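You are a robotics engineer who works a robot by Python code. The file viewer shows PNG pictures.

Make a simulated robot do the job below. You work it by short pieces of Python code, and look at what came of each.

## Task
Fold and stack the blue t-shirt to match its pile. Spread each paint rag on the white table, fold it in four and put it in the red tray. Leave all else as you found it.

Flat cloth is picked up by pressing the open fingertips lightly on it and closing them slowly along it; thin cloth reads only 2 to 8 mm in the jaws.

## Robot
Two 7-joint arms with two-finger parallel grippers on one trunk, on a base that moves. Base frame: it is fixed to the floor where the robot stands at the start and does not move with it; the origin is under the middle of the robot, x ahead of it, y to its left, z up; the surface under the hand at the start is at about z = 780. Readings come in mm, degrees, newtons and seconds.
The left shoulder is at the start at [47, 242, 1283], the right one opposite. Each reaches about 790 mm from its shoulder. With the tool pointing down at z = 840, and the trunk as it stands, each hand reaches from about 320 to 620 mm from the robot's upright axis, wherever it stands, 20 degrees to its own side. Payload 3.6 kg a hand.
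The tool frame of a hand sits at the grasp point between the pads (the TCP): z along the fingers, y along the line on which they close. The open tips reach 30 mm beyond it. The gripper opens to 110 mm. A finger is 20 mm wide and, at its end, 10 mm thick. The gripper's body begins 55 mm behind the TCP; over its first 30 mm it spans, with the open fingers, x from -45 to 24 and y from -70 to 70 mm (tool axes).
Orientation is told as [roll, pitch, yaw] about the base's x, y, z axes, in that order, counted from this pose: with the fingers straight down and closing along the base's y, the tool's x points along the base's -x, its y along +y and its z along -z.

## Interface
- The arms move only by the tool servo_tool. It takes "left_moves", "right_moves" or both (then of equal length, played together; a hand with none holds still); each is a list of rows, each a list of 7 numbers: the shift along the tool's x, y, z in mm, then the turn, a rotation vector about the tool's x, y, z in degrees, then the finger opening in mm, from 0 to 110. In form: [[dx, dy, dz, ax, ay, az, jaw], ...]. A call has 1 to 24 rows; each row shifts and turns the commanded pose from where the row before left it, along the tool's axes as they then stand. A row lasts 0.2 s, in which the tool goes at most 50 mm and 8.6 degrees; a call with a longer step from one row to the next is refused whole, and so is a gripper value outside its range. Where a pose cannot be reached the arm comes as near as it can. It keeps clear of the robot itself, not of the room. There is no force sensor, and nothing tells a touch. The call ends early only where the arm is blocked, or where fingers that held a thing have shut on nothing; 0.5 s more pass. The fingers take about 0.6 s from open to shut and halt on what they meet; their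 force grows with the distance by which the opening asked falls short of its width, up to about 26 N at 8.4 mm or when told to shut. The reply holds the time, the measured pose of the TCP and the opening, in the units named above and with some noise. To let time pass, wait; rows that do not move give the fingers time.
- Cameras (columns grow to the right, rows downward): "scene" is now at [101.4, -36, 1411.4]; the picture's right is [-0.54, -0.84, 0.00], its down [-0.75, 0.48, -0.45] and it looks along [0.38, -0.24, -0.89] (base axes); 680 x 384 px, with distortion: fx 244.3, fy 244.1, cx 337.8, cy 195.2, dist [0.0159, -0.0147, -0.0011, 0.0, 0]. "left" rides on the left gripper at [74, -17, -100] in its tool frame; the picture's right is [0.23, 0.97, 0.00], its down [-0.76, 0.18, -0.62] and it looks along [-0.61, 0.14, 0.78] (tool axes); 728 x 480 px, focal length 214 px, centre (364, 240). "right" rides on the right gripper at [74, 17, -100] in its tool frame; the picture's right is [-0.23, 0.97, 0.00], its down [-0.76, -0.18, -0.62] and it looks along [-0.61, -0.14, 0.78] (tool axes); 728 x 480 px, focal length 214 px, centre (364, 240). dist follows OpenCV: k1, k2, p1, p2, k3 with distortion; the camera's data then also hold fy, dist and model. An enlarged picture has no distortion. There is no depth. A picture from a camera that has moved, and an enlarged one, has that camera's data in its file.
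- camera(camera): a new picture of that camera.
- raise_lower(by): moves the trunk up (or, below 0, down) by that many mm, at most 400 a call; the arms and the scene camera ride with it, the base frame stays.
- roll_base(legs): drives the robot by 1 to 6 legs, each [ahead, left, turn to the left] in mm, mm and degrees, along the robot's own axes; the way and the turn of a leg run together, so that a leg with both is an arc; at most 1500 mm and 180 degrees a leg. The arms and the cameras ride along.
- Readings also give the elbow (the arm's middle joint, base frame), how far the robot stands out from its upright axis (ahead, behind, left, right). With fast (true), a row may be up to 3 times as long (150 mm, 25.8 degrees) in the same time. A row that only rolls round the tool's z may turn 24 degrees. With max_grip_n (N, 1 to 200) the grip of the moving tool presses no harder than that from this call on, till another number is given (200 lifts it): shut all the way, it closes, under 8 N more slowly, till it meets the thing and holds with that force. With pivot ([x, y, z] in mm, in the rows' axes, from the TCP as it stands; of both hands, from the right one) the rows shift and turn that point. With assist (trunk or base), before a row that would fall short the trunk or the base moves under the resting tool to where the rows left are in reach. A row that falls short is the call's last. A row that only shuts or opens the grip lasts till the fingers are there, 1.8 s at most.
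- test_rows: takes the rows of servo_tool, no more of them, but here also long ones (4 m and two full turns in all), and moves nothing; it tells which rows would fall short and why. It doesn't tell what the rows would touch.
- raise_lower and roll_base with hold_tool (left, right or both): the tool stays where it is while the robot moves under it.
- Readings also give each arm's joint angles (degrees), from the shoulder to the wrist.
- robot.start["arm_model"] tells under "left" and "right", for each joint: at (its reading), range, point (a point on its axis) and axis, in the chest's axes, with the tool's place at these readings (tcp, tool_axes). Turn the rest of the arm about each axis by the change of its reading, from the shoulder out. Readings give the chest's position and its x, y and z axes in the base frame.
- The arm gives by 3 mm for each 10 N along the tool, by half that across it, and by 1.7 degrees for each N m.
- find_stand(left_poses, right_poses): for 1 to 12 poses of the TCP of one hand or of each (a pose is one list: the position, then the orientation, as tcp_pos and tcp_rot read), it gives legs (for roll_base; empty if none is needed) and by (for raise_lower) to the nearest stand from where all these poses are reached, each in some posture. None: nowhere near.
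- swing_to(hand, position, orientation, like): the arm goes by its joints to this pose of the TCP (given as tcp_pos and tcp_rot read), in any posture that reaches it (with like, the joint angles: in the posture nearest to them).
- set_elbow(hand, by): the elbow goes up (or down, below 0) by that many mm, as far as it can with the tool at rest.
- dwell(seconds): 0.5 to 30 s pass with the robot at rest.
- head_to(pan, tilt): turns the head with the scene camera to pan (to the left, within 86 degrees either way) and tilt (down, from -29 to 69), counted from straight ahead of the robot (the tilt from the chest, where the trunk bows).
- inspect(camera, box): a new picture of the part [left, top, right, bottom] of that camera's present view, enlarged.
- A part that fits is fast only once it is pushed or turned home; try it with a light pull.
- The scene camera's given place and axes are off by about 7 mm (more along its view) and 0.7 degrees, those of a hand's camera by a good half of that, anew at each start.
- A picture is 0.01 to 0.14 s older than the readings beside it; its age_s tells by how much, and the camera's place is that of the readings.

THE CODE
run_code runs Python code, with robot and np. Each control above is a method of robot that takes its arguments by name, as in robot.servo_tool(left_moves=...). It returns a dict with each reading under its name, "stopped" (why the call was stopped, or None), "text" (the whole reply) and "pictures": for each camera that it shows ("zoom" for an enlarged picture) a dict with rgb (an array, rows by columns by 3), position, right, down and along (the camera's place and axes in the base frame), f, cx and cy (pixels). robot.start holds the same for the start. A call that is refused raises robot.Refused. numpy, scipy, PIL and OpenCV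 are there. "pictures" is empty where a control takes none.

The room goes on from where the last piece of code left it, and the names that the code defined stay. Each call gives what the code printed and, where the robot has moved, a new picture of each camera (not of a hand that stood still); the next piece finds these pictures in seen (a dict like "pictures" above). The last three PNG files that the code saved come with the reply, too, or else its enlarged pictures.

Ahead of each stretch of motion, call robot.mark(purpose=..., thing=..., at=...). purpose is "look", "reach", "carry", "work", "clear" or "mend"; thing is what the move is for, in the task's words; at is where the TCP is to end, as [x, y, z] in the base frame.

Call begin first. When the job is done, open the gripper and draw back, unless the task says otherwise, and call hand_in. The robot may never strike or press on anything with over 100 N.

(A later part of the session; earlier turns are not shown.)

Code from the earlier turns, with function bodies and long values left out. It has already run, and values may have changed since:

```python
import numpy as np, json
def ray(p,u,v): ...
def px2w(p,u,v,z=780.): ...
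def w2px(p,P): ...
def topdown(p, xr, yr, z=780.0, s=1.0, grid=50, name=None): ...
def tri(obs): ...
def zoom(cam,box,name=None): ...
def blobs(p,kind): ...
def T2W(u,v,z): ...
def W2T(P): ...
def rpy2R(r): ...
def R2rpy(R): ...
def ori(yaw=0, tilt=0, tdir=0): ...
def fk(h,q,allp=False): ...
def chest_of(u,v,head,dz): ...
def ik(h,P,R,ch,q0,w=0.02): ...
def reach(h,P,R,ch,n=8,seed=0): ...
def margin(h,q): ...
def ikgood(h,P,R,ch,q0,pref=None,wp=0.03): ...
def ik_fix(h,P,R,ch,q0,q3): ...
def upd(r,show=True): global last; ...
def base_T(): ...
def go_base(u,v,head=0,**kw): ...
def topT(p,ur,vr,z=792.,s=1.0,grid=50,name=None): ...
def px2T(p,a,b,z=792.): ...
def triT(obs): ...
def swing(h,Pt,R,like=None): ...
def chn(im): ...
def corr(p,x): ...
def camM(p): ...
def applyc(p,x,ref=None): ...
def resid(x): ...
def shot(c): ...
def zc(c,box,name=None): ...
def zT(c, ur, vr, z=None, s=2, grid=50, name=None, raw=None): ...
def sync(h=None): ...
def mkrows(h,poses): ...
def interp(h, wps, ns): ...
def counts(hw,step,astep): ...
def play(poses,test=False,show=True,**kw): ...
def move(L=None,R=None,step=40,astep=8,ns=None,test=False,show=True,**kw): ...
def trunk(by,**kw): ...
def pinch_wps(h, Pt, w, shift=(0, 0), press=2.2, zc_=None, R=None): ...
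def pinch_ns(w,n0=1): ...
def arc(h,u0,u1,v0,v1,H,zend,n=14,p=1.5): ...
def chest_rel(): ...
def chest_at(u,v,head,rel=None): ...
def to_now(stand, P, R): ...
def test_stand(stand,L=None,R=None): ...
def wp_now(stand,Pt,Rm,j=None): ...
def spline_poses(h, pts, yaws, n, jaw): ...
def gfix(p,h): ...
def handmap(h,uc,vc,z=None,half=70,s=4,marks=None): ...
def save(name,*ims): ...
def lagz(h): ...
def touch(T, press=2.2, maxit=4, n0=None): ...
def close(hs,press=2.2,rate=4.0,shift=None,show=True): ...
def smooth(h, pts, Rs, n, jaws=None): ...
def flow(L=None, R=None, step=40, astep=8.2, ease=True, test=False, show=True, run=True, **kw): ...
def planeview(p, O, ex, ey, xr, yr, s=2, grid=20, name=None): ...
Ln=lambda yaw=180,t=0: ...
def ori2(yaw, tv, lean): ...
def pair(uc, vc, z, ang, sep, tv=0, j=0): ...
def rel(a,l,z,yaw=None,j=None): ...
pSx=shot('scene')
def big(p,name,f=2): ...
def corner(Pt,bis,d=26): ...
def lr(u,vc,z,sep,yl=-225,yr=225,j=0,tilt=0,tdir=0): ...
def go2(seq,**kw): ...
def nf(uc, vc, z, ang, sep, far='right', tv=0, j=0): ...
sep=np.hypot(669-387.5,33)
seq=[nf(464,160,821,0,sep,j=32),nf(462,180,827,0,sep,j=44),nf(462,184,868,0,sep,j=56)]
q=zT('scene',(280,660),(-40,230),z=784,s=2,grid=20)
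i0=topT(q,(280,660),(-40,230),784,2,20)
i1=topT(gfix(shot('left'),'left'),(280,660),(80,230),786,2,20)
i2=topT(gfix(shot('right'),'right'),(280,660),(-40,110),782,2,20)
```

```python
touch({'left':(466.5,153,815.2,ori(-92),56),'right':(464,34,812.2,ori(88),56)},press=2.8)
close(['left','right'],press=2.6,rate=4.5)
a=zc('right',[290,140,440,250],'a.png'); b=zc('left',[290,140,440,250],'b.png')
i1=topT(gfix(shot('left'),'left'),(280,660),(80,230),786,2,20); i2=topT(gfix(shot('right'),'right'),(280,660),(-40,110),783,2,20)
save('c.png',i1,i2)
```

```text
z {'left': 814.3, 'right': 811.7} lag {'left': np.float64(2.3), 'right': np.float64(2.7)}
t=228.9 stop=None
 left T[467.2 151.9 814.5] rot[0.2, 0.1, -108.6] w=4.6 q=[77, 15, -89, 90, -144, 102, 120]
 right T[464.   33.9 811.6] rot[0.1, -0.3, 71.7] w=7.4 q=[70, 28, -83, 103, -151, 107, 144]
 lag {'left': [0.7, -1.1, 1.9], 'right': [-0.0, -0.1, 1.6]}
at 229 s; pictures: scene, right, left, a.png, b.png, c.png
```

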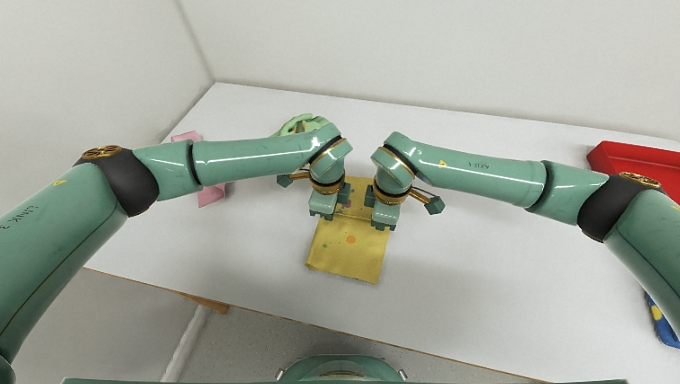

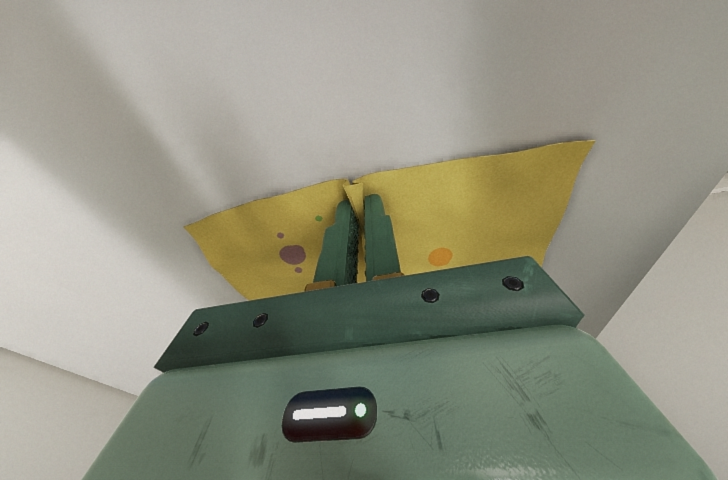

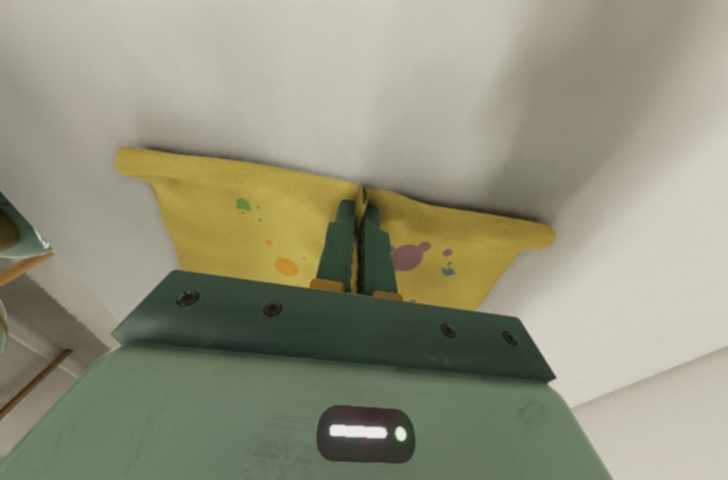

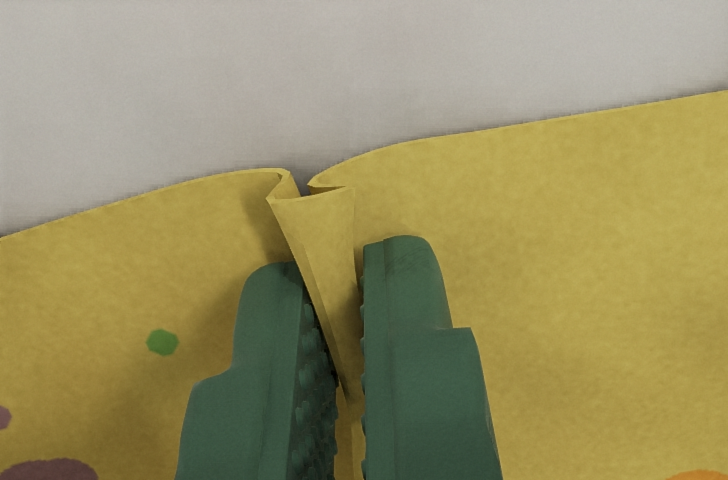

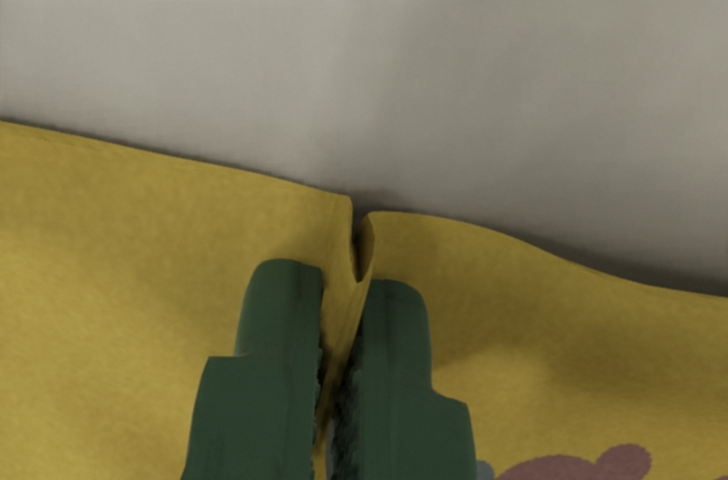

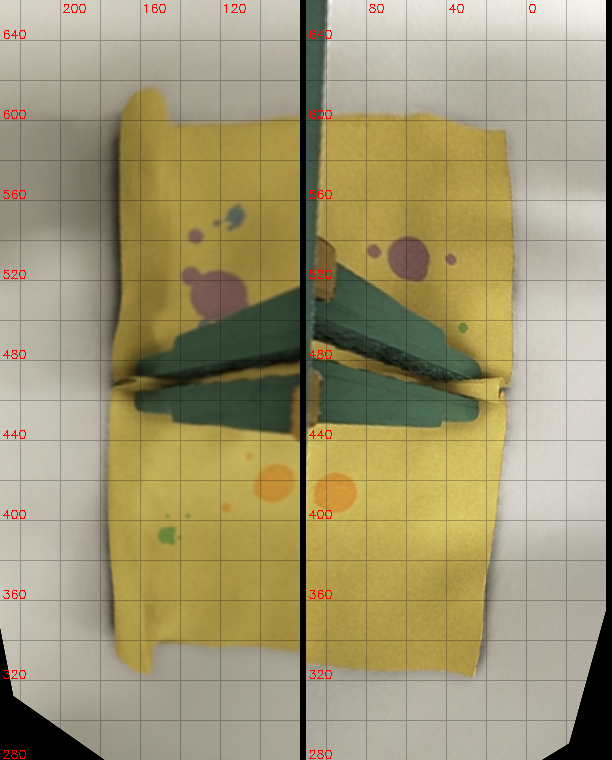

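```python
robot.mark(purpose='work',thing='yellow paint rag',at=T2W(480,93,985).tolist())
def lr2(u,vc,z,ang,sep,tilt=0,j=0):
    # left/right pair, cameras outward; z = TCP height in the right hand's terms; tilt>0: tips lean away from the robot
    d=np.array([-np.sin(np.radians(ang)),np.cos(np.radians(ang)),0]); c=np.array([u,vc,z])
    return [(tuple(c+d*sep/2+[0,0,2.8]),ori(-90+ang,tilt,ang),j),(tuple(c-d*sep/2),ori(90+ang,tilt,ang),j)]
go2([lr2(465,93,840,-1.3,119),lr2(468,93,920,-1,119),lr2(480,93,990,2,119)],step=24,test=True)
a=zc('right',[270,60,450,260],'a.png'); b=zc('left',[270,60,450,260],'b.png'); c=zc('scene',[290,90,440,270],'c.png')
```

```text
every row is in reach
t=231.4 stop=None
 left T[478.  152.3 992.3] rot[0.0, -0.2, -104.5] w=4.2 q=[96, 16, -82, 95, -133, 120, 118]
 right T[482.   33.6 990.4] rot[-0.1, -0.1, 75.5] w=3.0 q=[92, 28, -77, 108, -138, 125, 134]
 lag {'left': [0.1, -0.1, -0.5], 'right': [-0.1, 0.0, 0.4]}
at 234 s; pictures: scene, right, left, a.png, b.png, c.png
```

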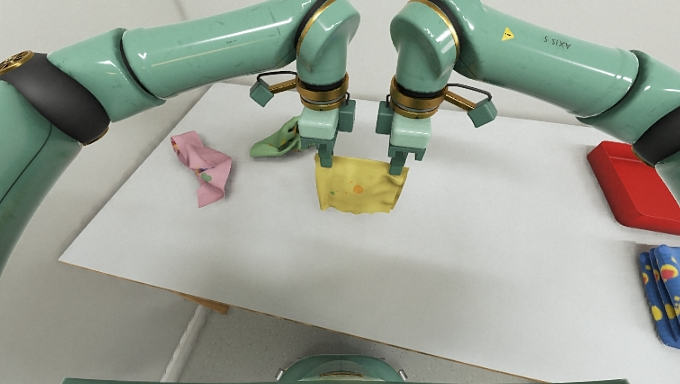

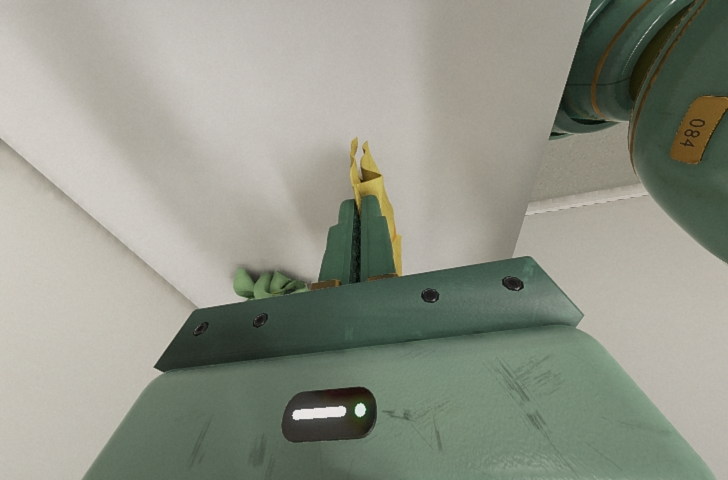

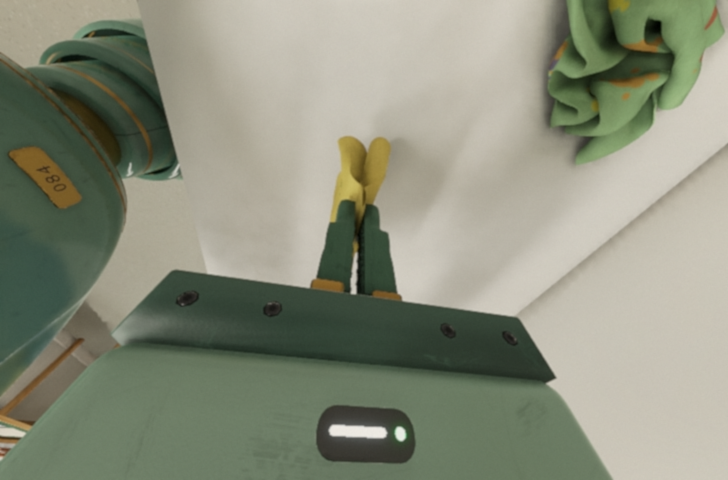

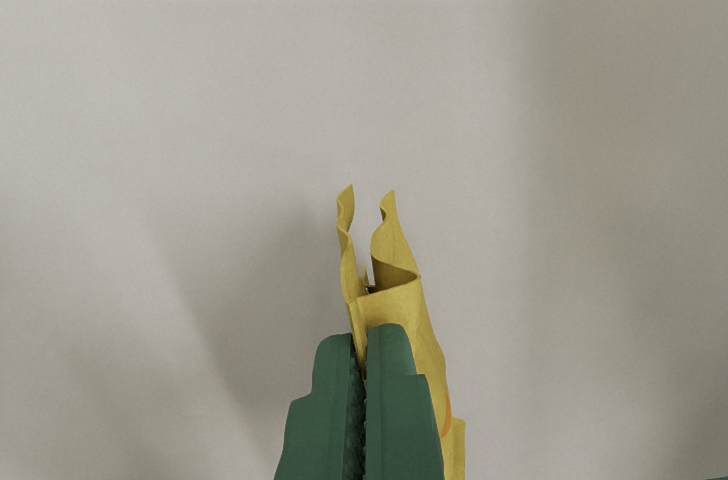

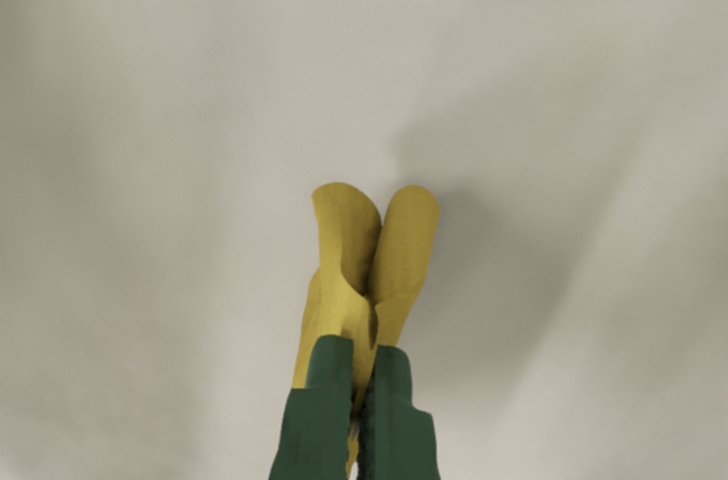

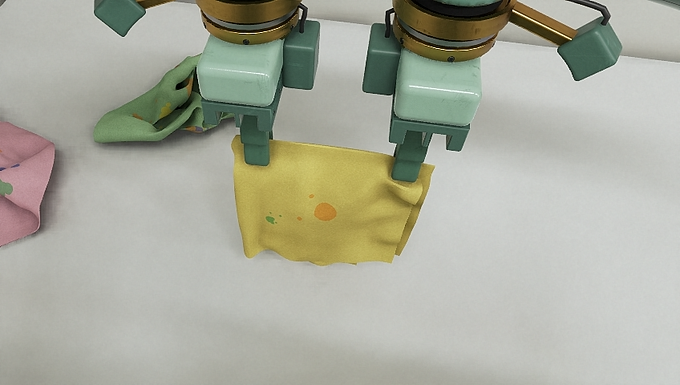

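```python
a=zc('right',[325,125,415,215],'a.png'); c=zc('scene',[305,145,420,225],'c.png')
planeview(c,(478,0,0),(0,-1,0),(0,0,1),(-200,20),(790,1010),s=3.5,name='b.png')
```

```text
at 234 s; pictures: a.png, c.png, b.png
```

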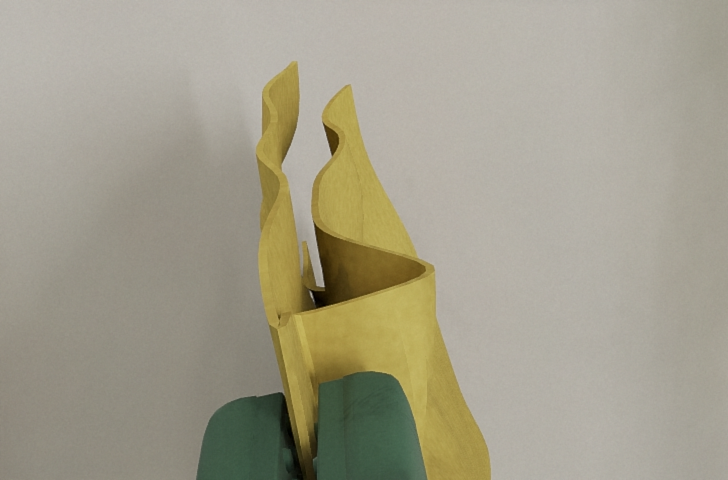

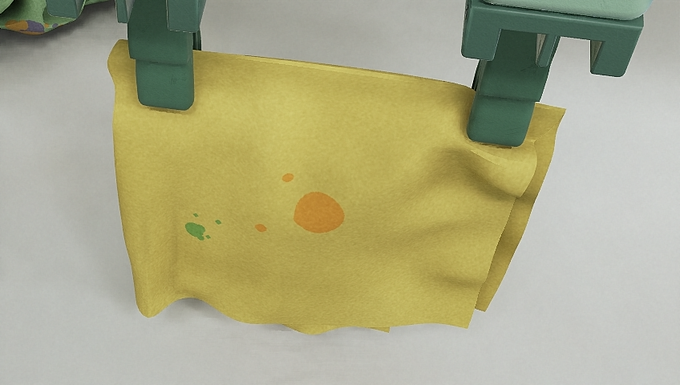

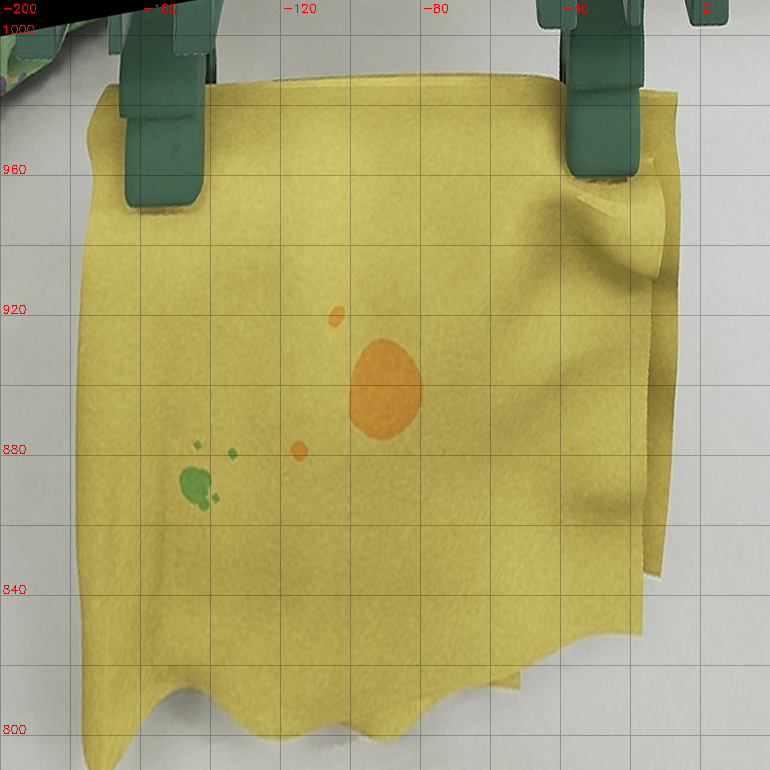

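```python
print('outer near',triT([(a,350,85),(c,470,328)]))
print('outer far',triT([(a,297,62),(c,485,311)]))
print('inner',triT([(a,305,240),(c,390,331)]))
a2=zc('right',[345,155,385,195],'a.png')
```

```text
outer near (array([475. ,  18.7, 837. ]), array([3., 3.]))
outer far (array([485. ,  12.5, 837.2]), array([2.6, 2.6]))
inner (array([491.1,  56.7, 802.9]), array([8.1, 8.1]))
at 234 s; pictures: a.png
```

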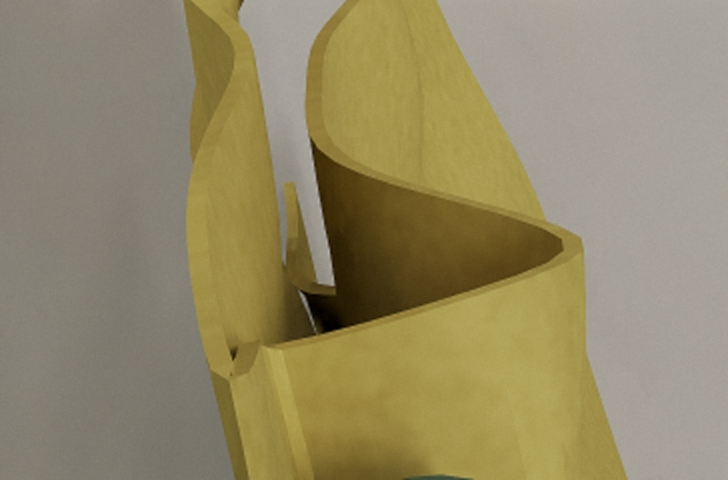

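```python
print('yellow corner',px2T(pSx,470,233,783),px2T(pSx,333,79,783),px2T(pSx,679,115,783),'feet',px2T(pSx,404,291,0),px2T(pSx,374,311,0),'white corner',px2T(pSx,441,251,783))
def lrt(u,vc,zt,ang,sep,tilt=0,j=0):
    # as lr2, but (u,vc,zt) is the finger tips' middle
    out=[]
    for (P,Rm,jj) in lr2(u,vc,zt,ang,sep,tilt,j): out.append((tuple(np.array(P)-30*W2T(Rm[:,2])),Rm,jj))
    return out
for st in [(20,-620,0),(20,-560,-10),(25,-520,-15)]:
    seq=[lrt(640,-690,1030,0,119,10),lrt(770,-718,990,0,119,35),lrt(775,-718,925,0,119,35),lrt(700,-718,850,0,119,25),lrt(645,-718,795,0,119,14),lrt(620,-718,810,0,119,8),lrt(620,-718,900,0,119,0)]
    print(st); test_stand(st,L=[(w[0][0],w[0][1]) for w in seq],R=[(w[1][0],w[1][1]) for w in seq])
```

```text
yellow corner [ 227.6 -927.1  783. ] [ 953.4 -944.2  783. ] [  210.3 -1881.4   783. ] feet [ 270.3 -973.7    0. ] [ 262.4 -789.5    0. ] white corner [ 224.9 -839.3  783. ]
(20, -620, 0)
left hand would fall short: row 2, 3, 4 (row 2: joint 2 at its end (1 is at the shoulder); short by 14.0 mm and 3.0 degrees; another posture of the arm reaches the last pose; with assist the robot looks for a place from which the rows are in reach)
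(20, -560, -10)
every row is in reach
(25, -520, -15)
right hand would fall short: row 3 (row 3: the arm is stretched; short by 42.0 mm and 0.0 degrees; another posture of the arm reaches the last pose; with assist the robot looks for a place from which the rows are in reach)
at 234 s; pictures: scene
```

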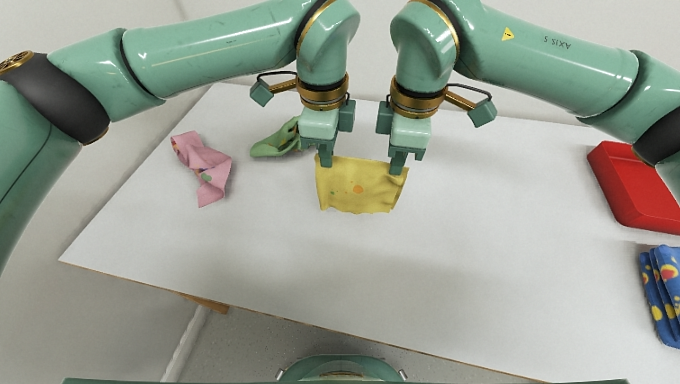

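```python
st=(20,-600,-7)
seq=[lrt(700,-700,1030,0,119,20),lrt(770,-718,990,0,119,35),lrt(775,-718,925,0,119,35),lrt(700,-718,850,0,119,25),lrt(645,-718,795,0,119,14),lrt(620,-718,810,0,119,8),lrt(620,-718,900,0,119,0)]
test_stand(st,L=[(w[0][0],w[0][1]) for w in seq],R=[(w[1][0],w[1][1]) for w in seq])
robot.mark(purpose='carry',thing='yellow paint rag',at=T2W(640,-718,825).tolist())
w=lrt(660,-690,1035,0,119,14)
flow(L=[wp_now(st,*w[0])],R=[wp_now(st,*w[1])],step=28,test=True,show=False)
go_base(*st); sync()
q=zT('scene',(510,860),(-850,-470),z=839,s=2,grid=20,name='a.png')
```

```text
every row is in reach
every row is in reach
t=240.4 stop=None
 left T[ 654.6 -619.5 1066. ] rot[14.1, 0.0, -106.1] w=4.2 q=[106, 7, -83, 60, -138, 113, 112]
 right T[ 654.5 -737.9 1063.6] rot[-14.1, 0.1, 73.9] w=3.0 q=[105, 10, -81, 59, -136, 110, 95]
base [  25.9 -593.2   -6.7] [690.0, 280.0, 320.0, 340.0]
at 241 s; pictures: scene, right, left, a.png
```

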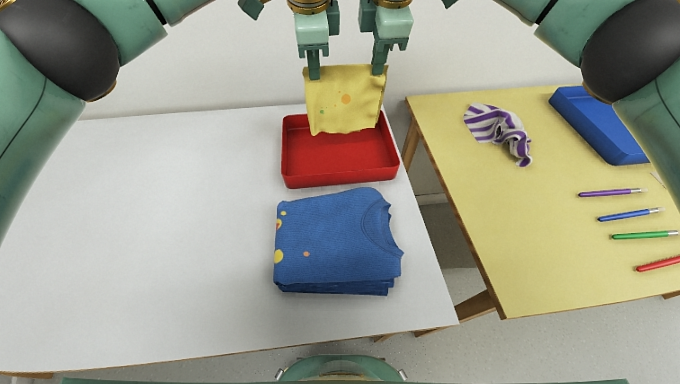

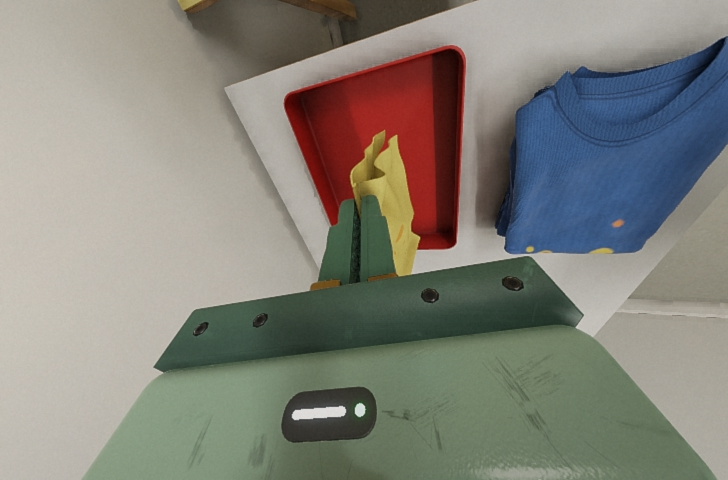

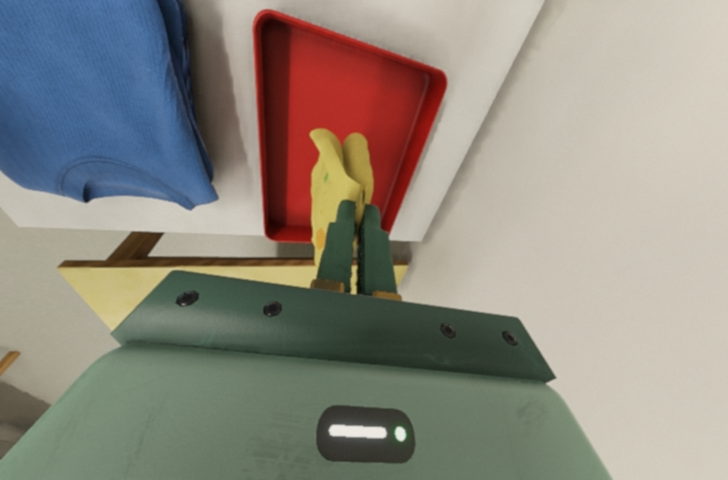

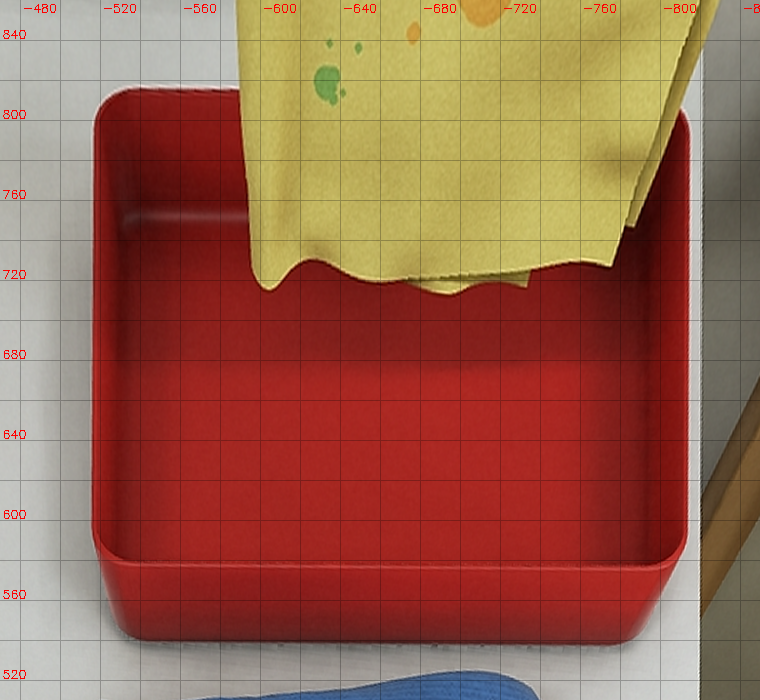

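```python
seq=[lrt(750,-712,1000,0,119,30),lrt(784,-715,945,0,119,36),lrt(770,-715,918,0,119,35),lrt(705,-715,857,0,119,26),lrt(655,-715,810,0,119,17),lrt(640,-715,798,0,119,15)]
go2(seq,step=20,test=True)
q=zT('scene',(540,840),(-850,-490),z=792,s=2,grid=20,name='a.png')
```

```text
every row is in reach
t=245.1 stop=None
 left T[ 632.1 -656.1  829.9] rot[15.2, 0.2, -106.6] w=4.2 q=[84, 1, -94, 56, -140, 85, 132]
 right T[ 632.5 -773.7  826.7] rot[-15.1, 0.0, 73.7] w=3.0 q=[80, 18, -85, 66, -141, 84, 111]
 lag {'left': [-0.2, -0.6, 0.1], 'right': [0.3, 0.8, -0.3]}
at 245 s; pictures: scene, right, left, a.png
```

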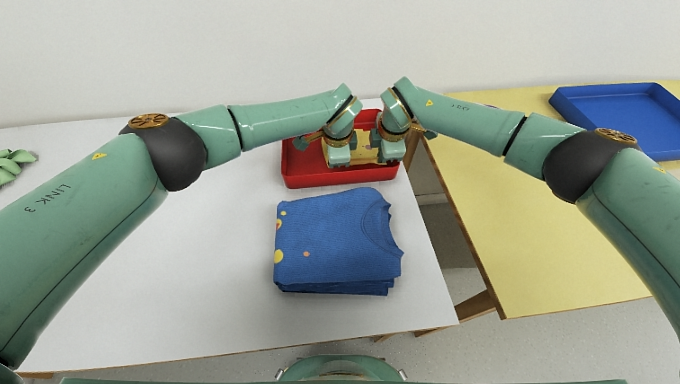

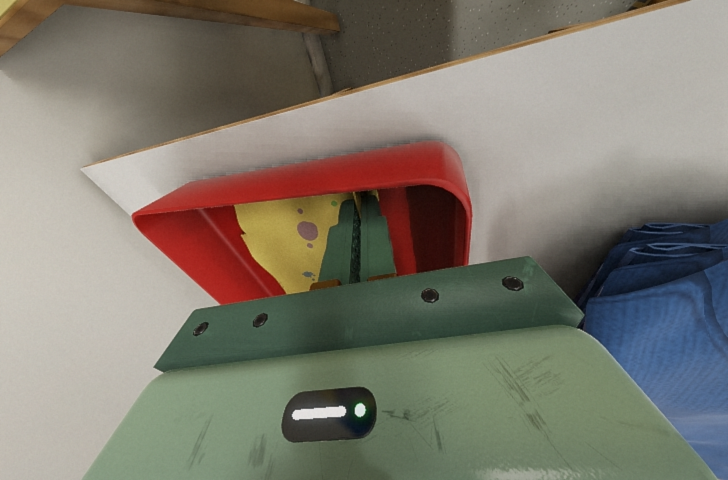

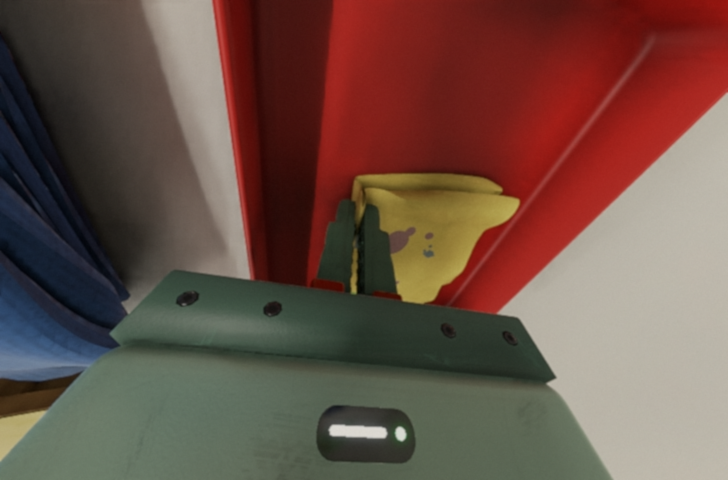

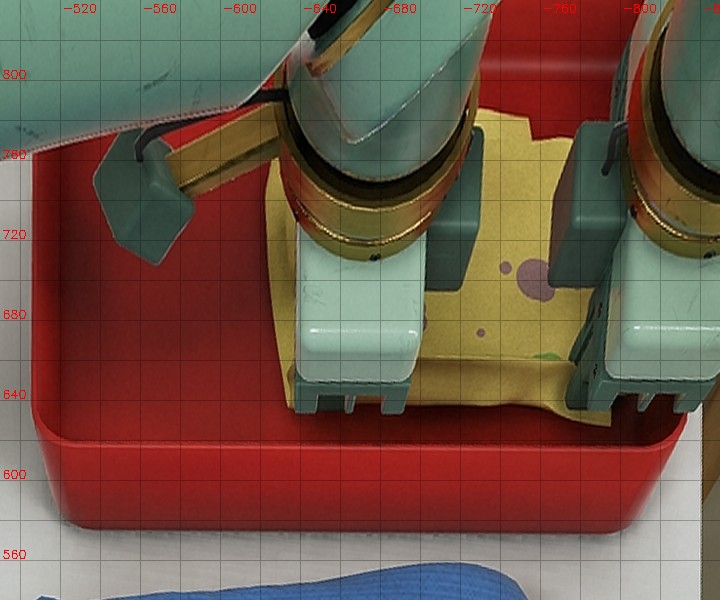

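```python
robot.mark(purpose='clear',thing='yellow paint rag',at=T2W(600,-715,940).tolist())
seq=[lrt(634,-715,799,0,119,11,24),lrt(620,-715,806,0,119,3,26),lrt(619,-715,830,0,119,2,26),lrt(612,-715,880,0,121,0,30)]
move(L=[w[0] for w in seq],R=[w[1] for w in seq],ns=[3,2,1,2],test=True)
move(L=[w[0] for w in seq],R=[w[1] for w in seq],ns=[3,2,1,2],show=False)
flow(L=[((600,-620,945),None,36),rel(480,250,1000,-90,40)],R=[((600,-785,942),None,36),rel(480,-250,1000,90,40)],step=44)
q=zT('scene',(540,840),(-850,-490),z=792,s=2.5,grid=20,name='a.png',raw='b.png')
```

```text
every row is in reach
t=249.6 stop=None
 left T[ 531.  -400.5  999.8] rot[0.1, -0.2, -113.2] w=39.5 q=[105, 52, -91, 108, -123, 112, 109]
 right T[ 472.9 -897.  1000.2] rot[-0.1, -0.2, 66.8] w=39.0 q=[100, 52, -85, 107, -127, 116, 107]
 lag {'left': [-0.8, 0.4, -0.2], 'right': [-0.5, 0.4, 0.2]}
at 250 s; pictures: scene, right, left, b.png, a.png
```

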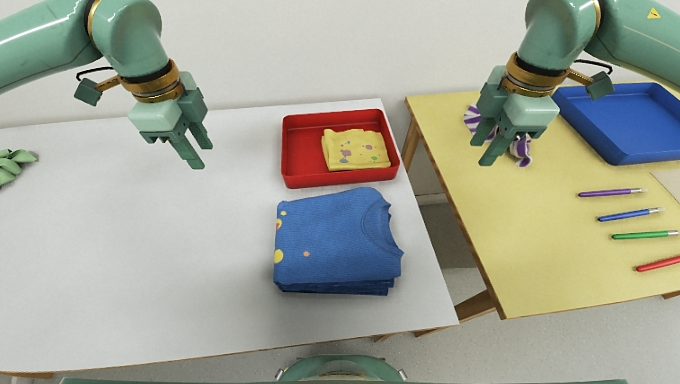

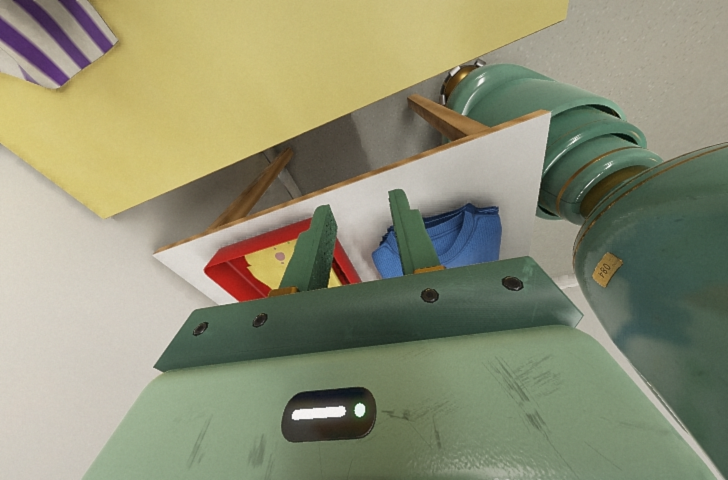

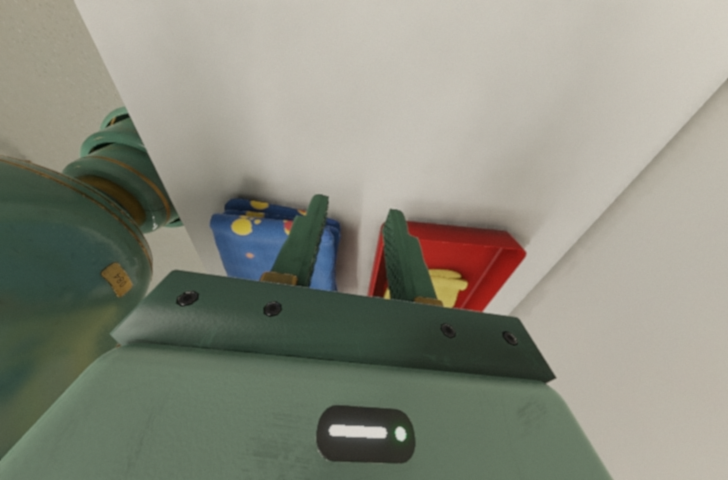

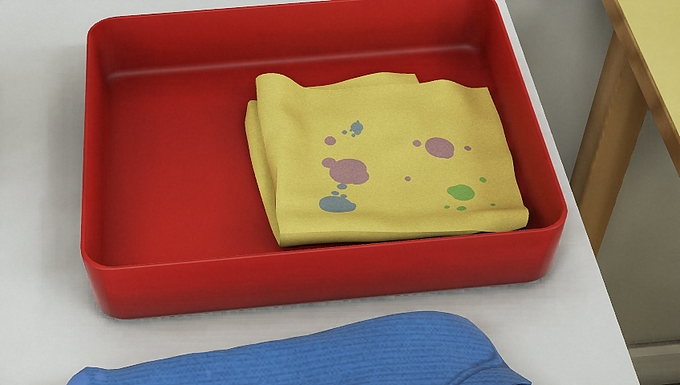

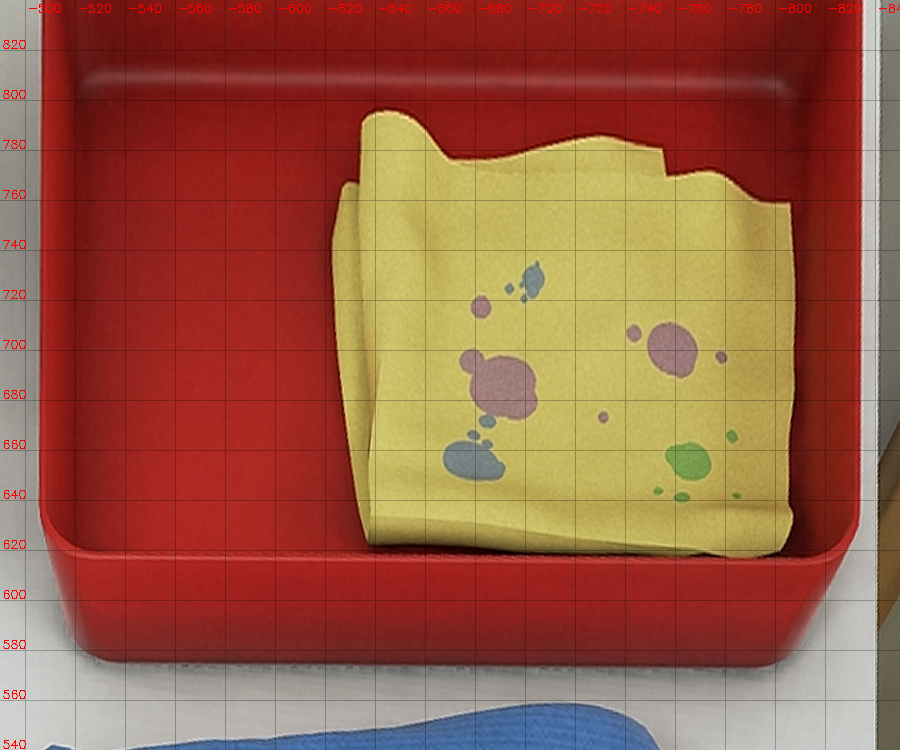

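```python
for st in [(22,-520,10),(25,-520,15),(28,-510,20)]:
    print(st); test_stand(st,R=[((700,-787,900),ori(90)),((734,-787,860),ori(90)),((734,-787,815),ori(90)),((734,-787,815),ori(90,2.5,180)),((700,-740,1000),ori(90,10)),((630,-660,1250),ori(90,25))])
a=zc('right',[200,210,340,310],'a.png'); b=zc('scene',[355,120,405,160],'b.png')
```

```text
(22, -520, 10)
right hand would fall short: row 3, 4 (row 3: the arm is stretched; short by 40.0 mm and 0.0 degrees; another posture of the arm reaches the last pose; with assist the robot looks for a place from which the rows are in reach)
(25, -520, 15)
every row is in reach
(28, -510, 20)
every row is in reach
at 250 s; pictures: scene, a.png, b.png
```

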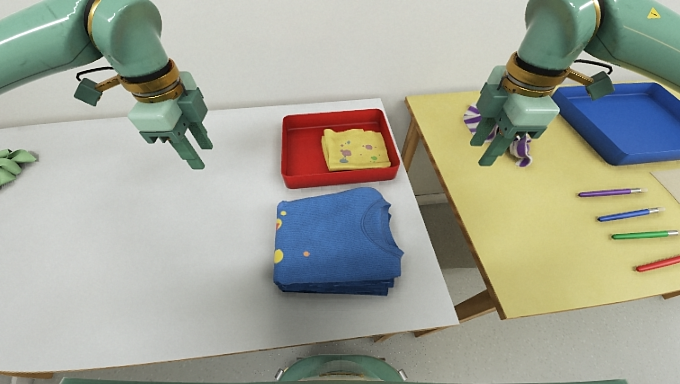

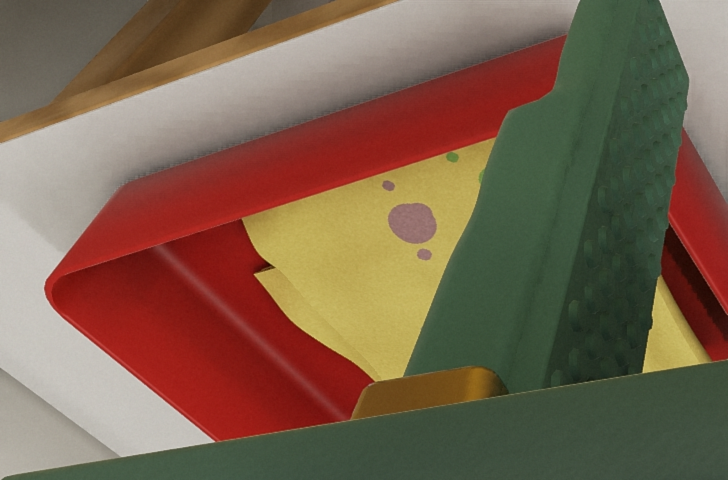

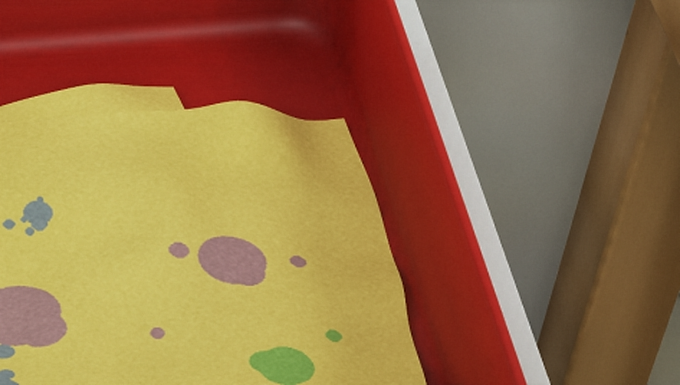

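```python
robot.mark(purpose='mend',thing='yellow paint rag',at=T2W(735,-785,815).tolist())
go_base(25,-510,19); sync()
flow(R=[((690,-740,935),ori(95),32),((735,-782,885),ori(90),28)],step=40,test=True)
a=zc('right',[250,110,470,270],'a.png')
q=zT('scene',(680,830),(-840,-700),z=788,s=4,grid=10); save('b.png',topT(q,(680,830),(-840,-700),788,4,10),handmap('right',750,-775,z=786,half=70))
```

```text
t=251.6 stop=None
 left T[ 396.  -116.5  999.9] rot[0.0, -0.1, -87.4] w=39.5 q=[105, 52, -91, 108, -123, 112, 109]
 right T[ 559.2 -588.4 1000.5] rot[0.1, 0.1, 92.5] w=39.0 q=[100, 52, -85, 107, -127, 117, 106]
base [  22.7 -509.1   19.1] [540.0, 300.0, 540.0, 540.0]
every row is in reach
t=253.8 stop=None
 left T[ 396.2 -117.  1000.1] rot[0.0, -0.1, -87.4] w=39.5 q=[105, 52, -91, 108, -123, 112, 109]
 right T[ 735.  -782.2  884.4] rot[0.0, 0.0, 73.4] w=29.1 q=[88, 49, -85, 50, -123, 98, 79]
 lag {'right': [0.0, -0.2, -0.6]}
at 254 s; pictures: scene, right, left, a.png, b.png
```

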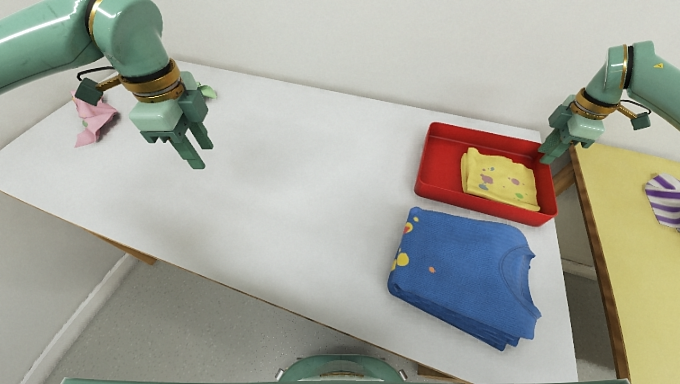

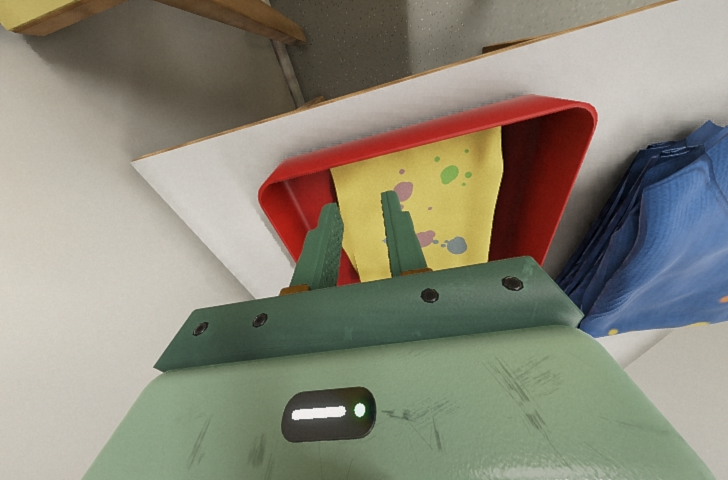

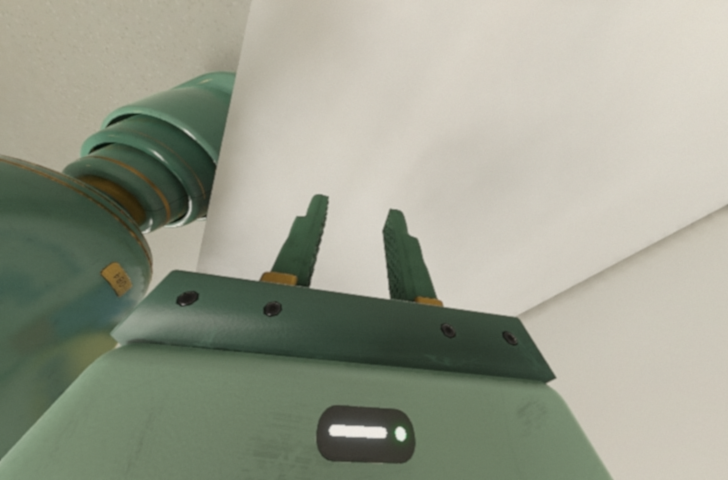

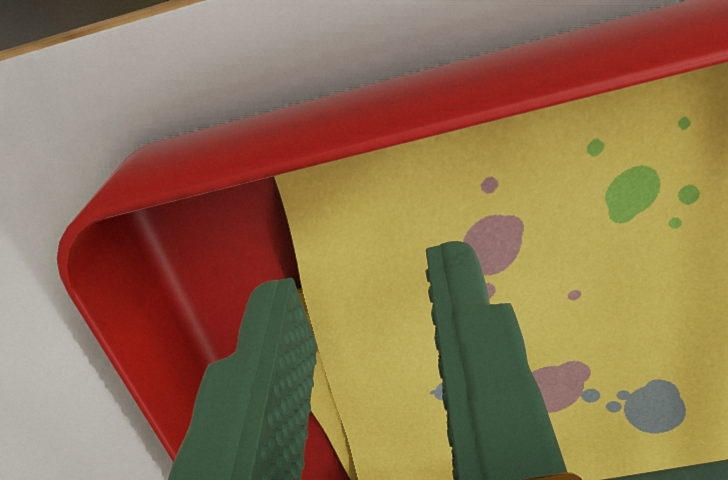

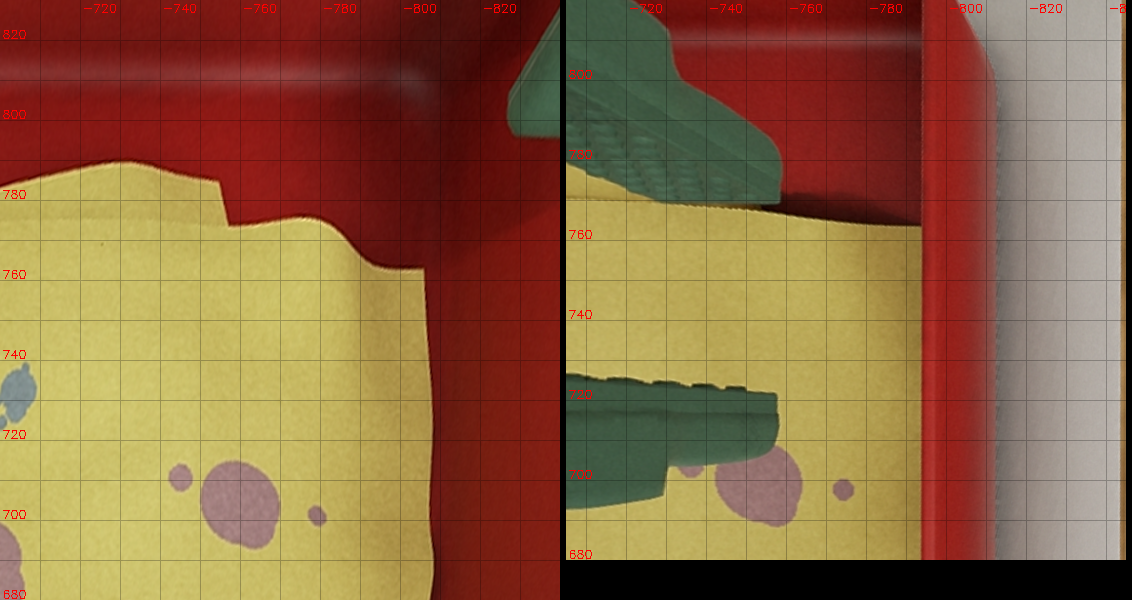

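```python
touch({'right':(743,-784,817,ori(90,1.0,180),28)},press=1.2)
close(['right'],press=1.3,rate=3.5)
q=zc('scene',[495,120,585,200],'a.png')
```

```text
z {'right': 815.7} lag {'right': np.float64(0.3)}
z {'right': 815.2} lag {'right': np.float64(2.3)}
t=263.6 stop=None
 left T[ 396.  -116.8 1000.1] rot[0.0, -0.1, -87.4] w=39.5 q=[105, 52, -91, 108, -123, 112, 109]
 right T[ 743.3 -784.5  815.5] rot[1.0, 0.1, 73.7] w=7.8 q=[81, 39, -84, 28, -119, 90, 71]
 lag {'right': [0.3, -0.5, 0.7]}
at 264 s; pictures: scene, right, a.png
```

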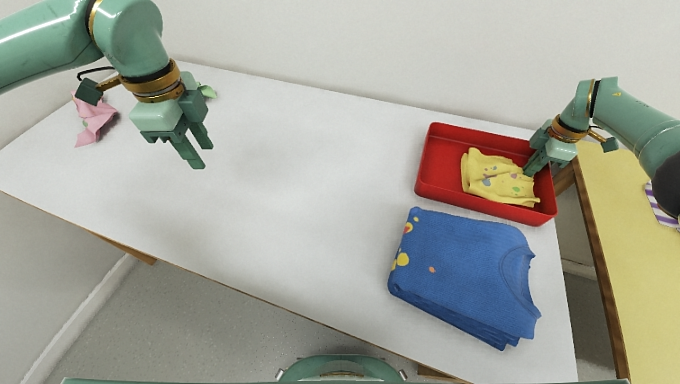

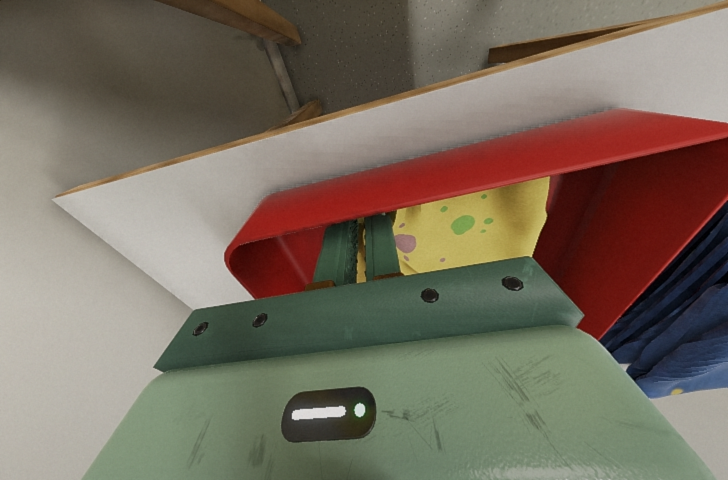

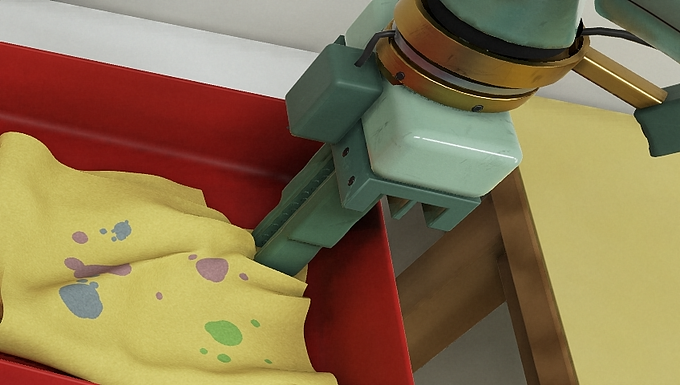

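```python
flow(R=[((742,-782,860),ori(90),0),((725,-750,960),ori(90,4),0),((690,-690,1100),ori(90,10),0),((650,-620,1230),ori(90,20),0)],step=30,test=True)
q=zc('scene',[400,0,640,250],'a.png')
```

```text
every row is in reach
STOPPED stopped in row 4 (right hand): the held thing left the tool; the commanded pose is now the measured one | time: 264.8
left_tcp_pos: [347.0, -224.7, 999.8]
left_tcp_rot: [0.0, -0.1, -87.4]
left_width: 39.5
left_joint angles: [104.7, 52.3, -91.2, 107.5, -122.7, 111.8, 108.9]
left_elbow: [148.1, -13.2, 1180.0]
right_tcp_pos: [488.9, -957.8, 878.3]
right_tcp_rot: [-0.9, 0.2, 73.7]
right_width: 0.0
right_joint angles: [87.4, 48.0, -85.4, 47.5, -122.6, 96.2, 79.1]
right_elbow: [199.9, -936.2, 1114.8]
right 
t=264.8 stop=stopped in row 4 (right hand): the held thing left the tool; the commanded pose is now the measured one
 left T[ 396.5 -116.9  999.8] rot[0.0, -0.1, -87.4] w=39.5 q=[105, 52, -91, 108, -123, 112, 109]
 right T[ 740.8 -779.5  878.3] rot[-0.9, 0.2, 73.7] w=0.0 q=[87, 48, -85, 48, -123, 96, 79]
 lag {'right': [0.0, 0.0, 0.0]}
at 265 s; pictures: scene, right, a.png
```

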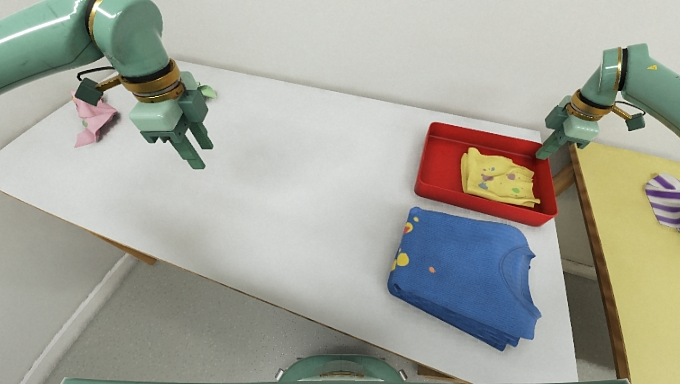

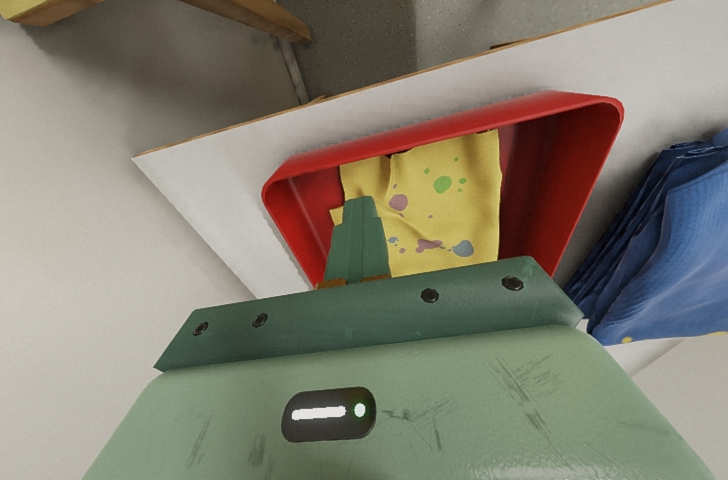

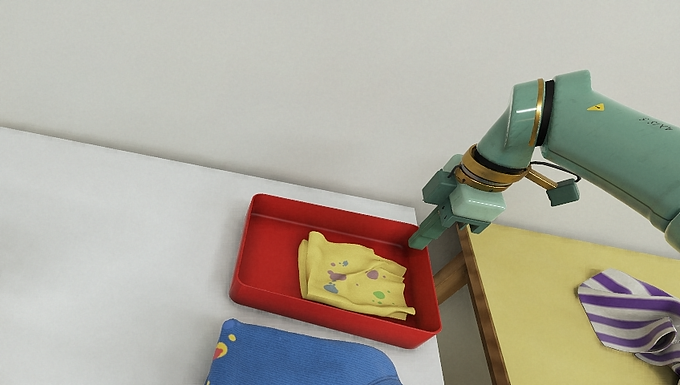

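```python
a=zc('right',[300,115,520,290],'a.png'); b=zc('scene',[455,135,555,220],'b.png')
save('c.png',topT(b,(600,830),(-840,-610),790,3,10),topT(gfix(a,'right'),(600,830),(-840,-610),788,3,10))
```

```text
at 265 s; pictures: a.png, b.png, c.png
```

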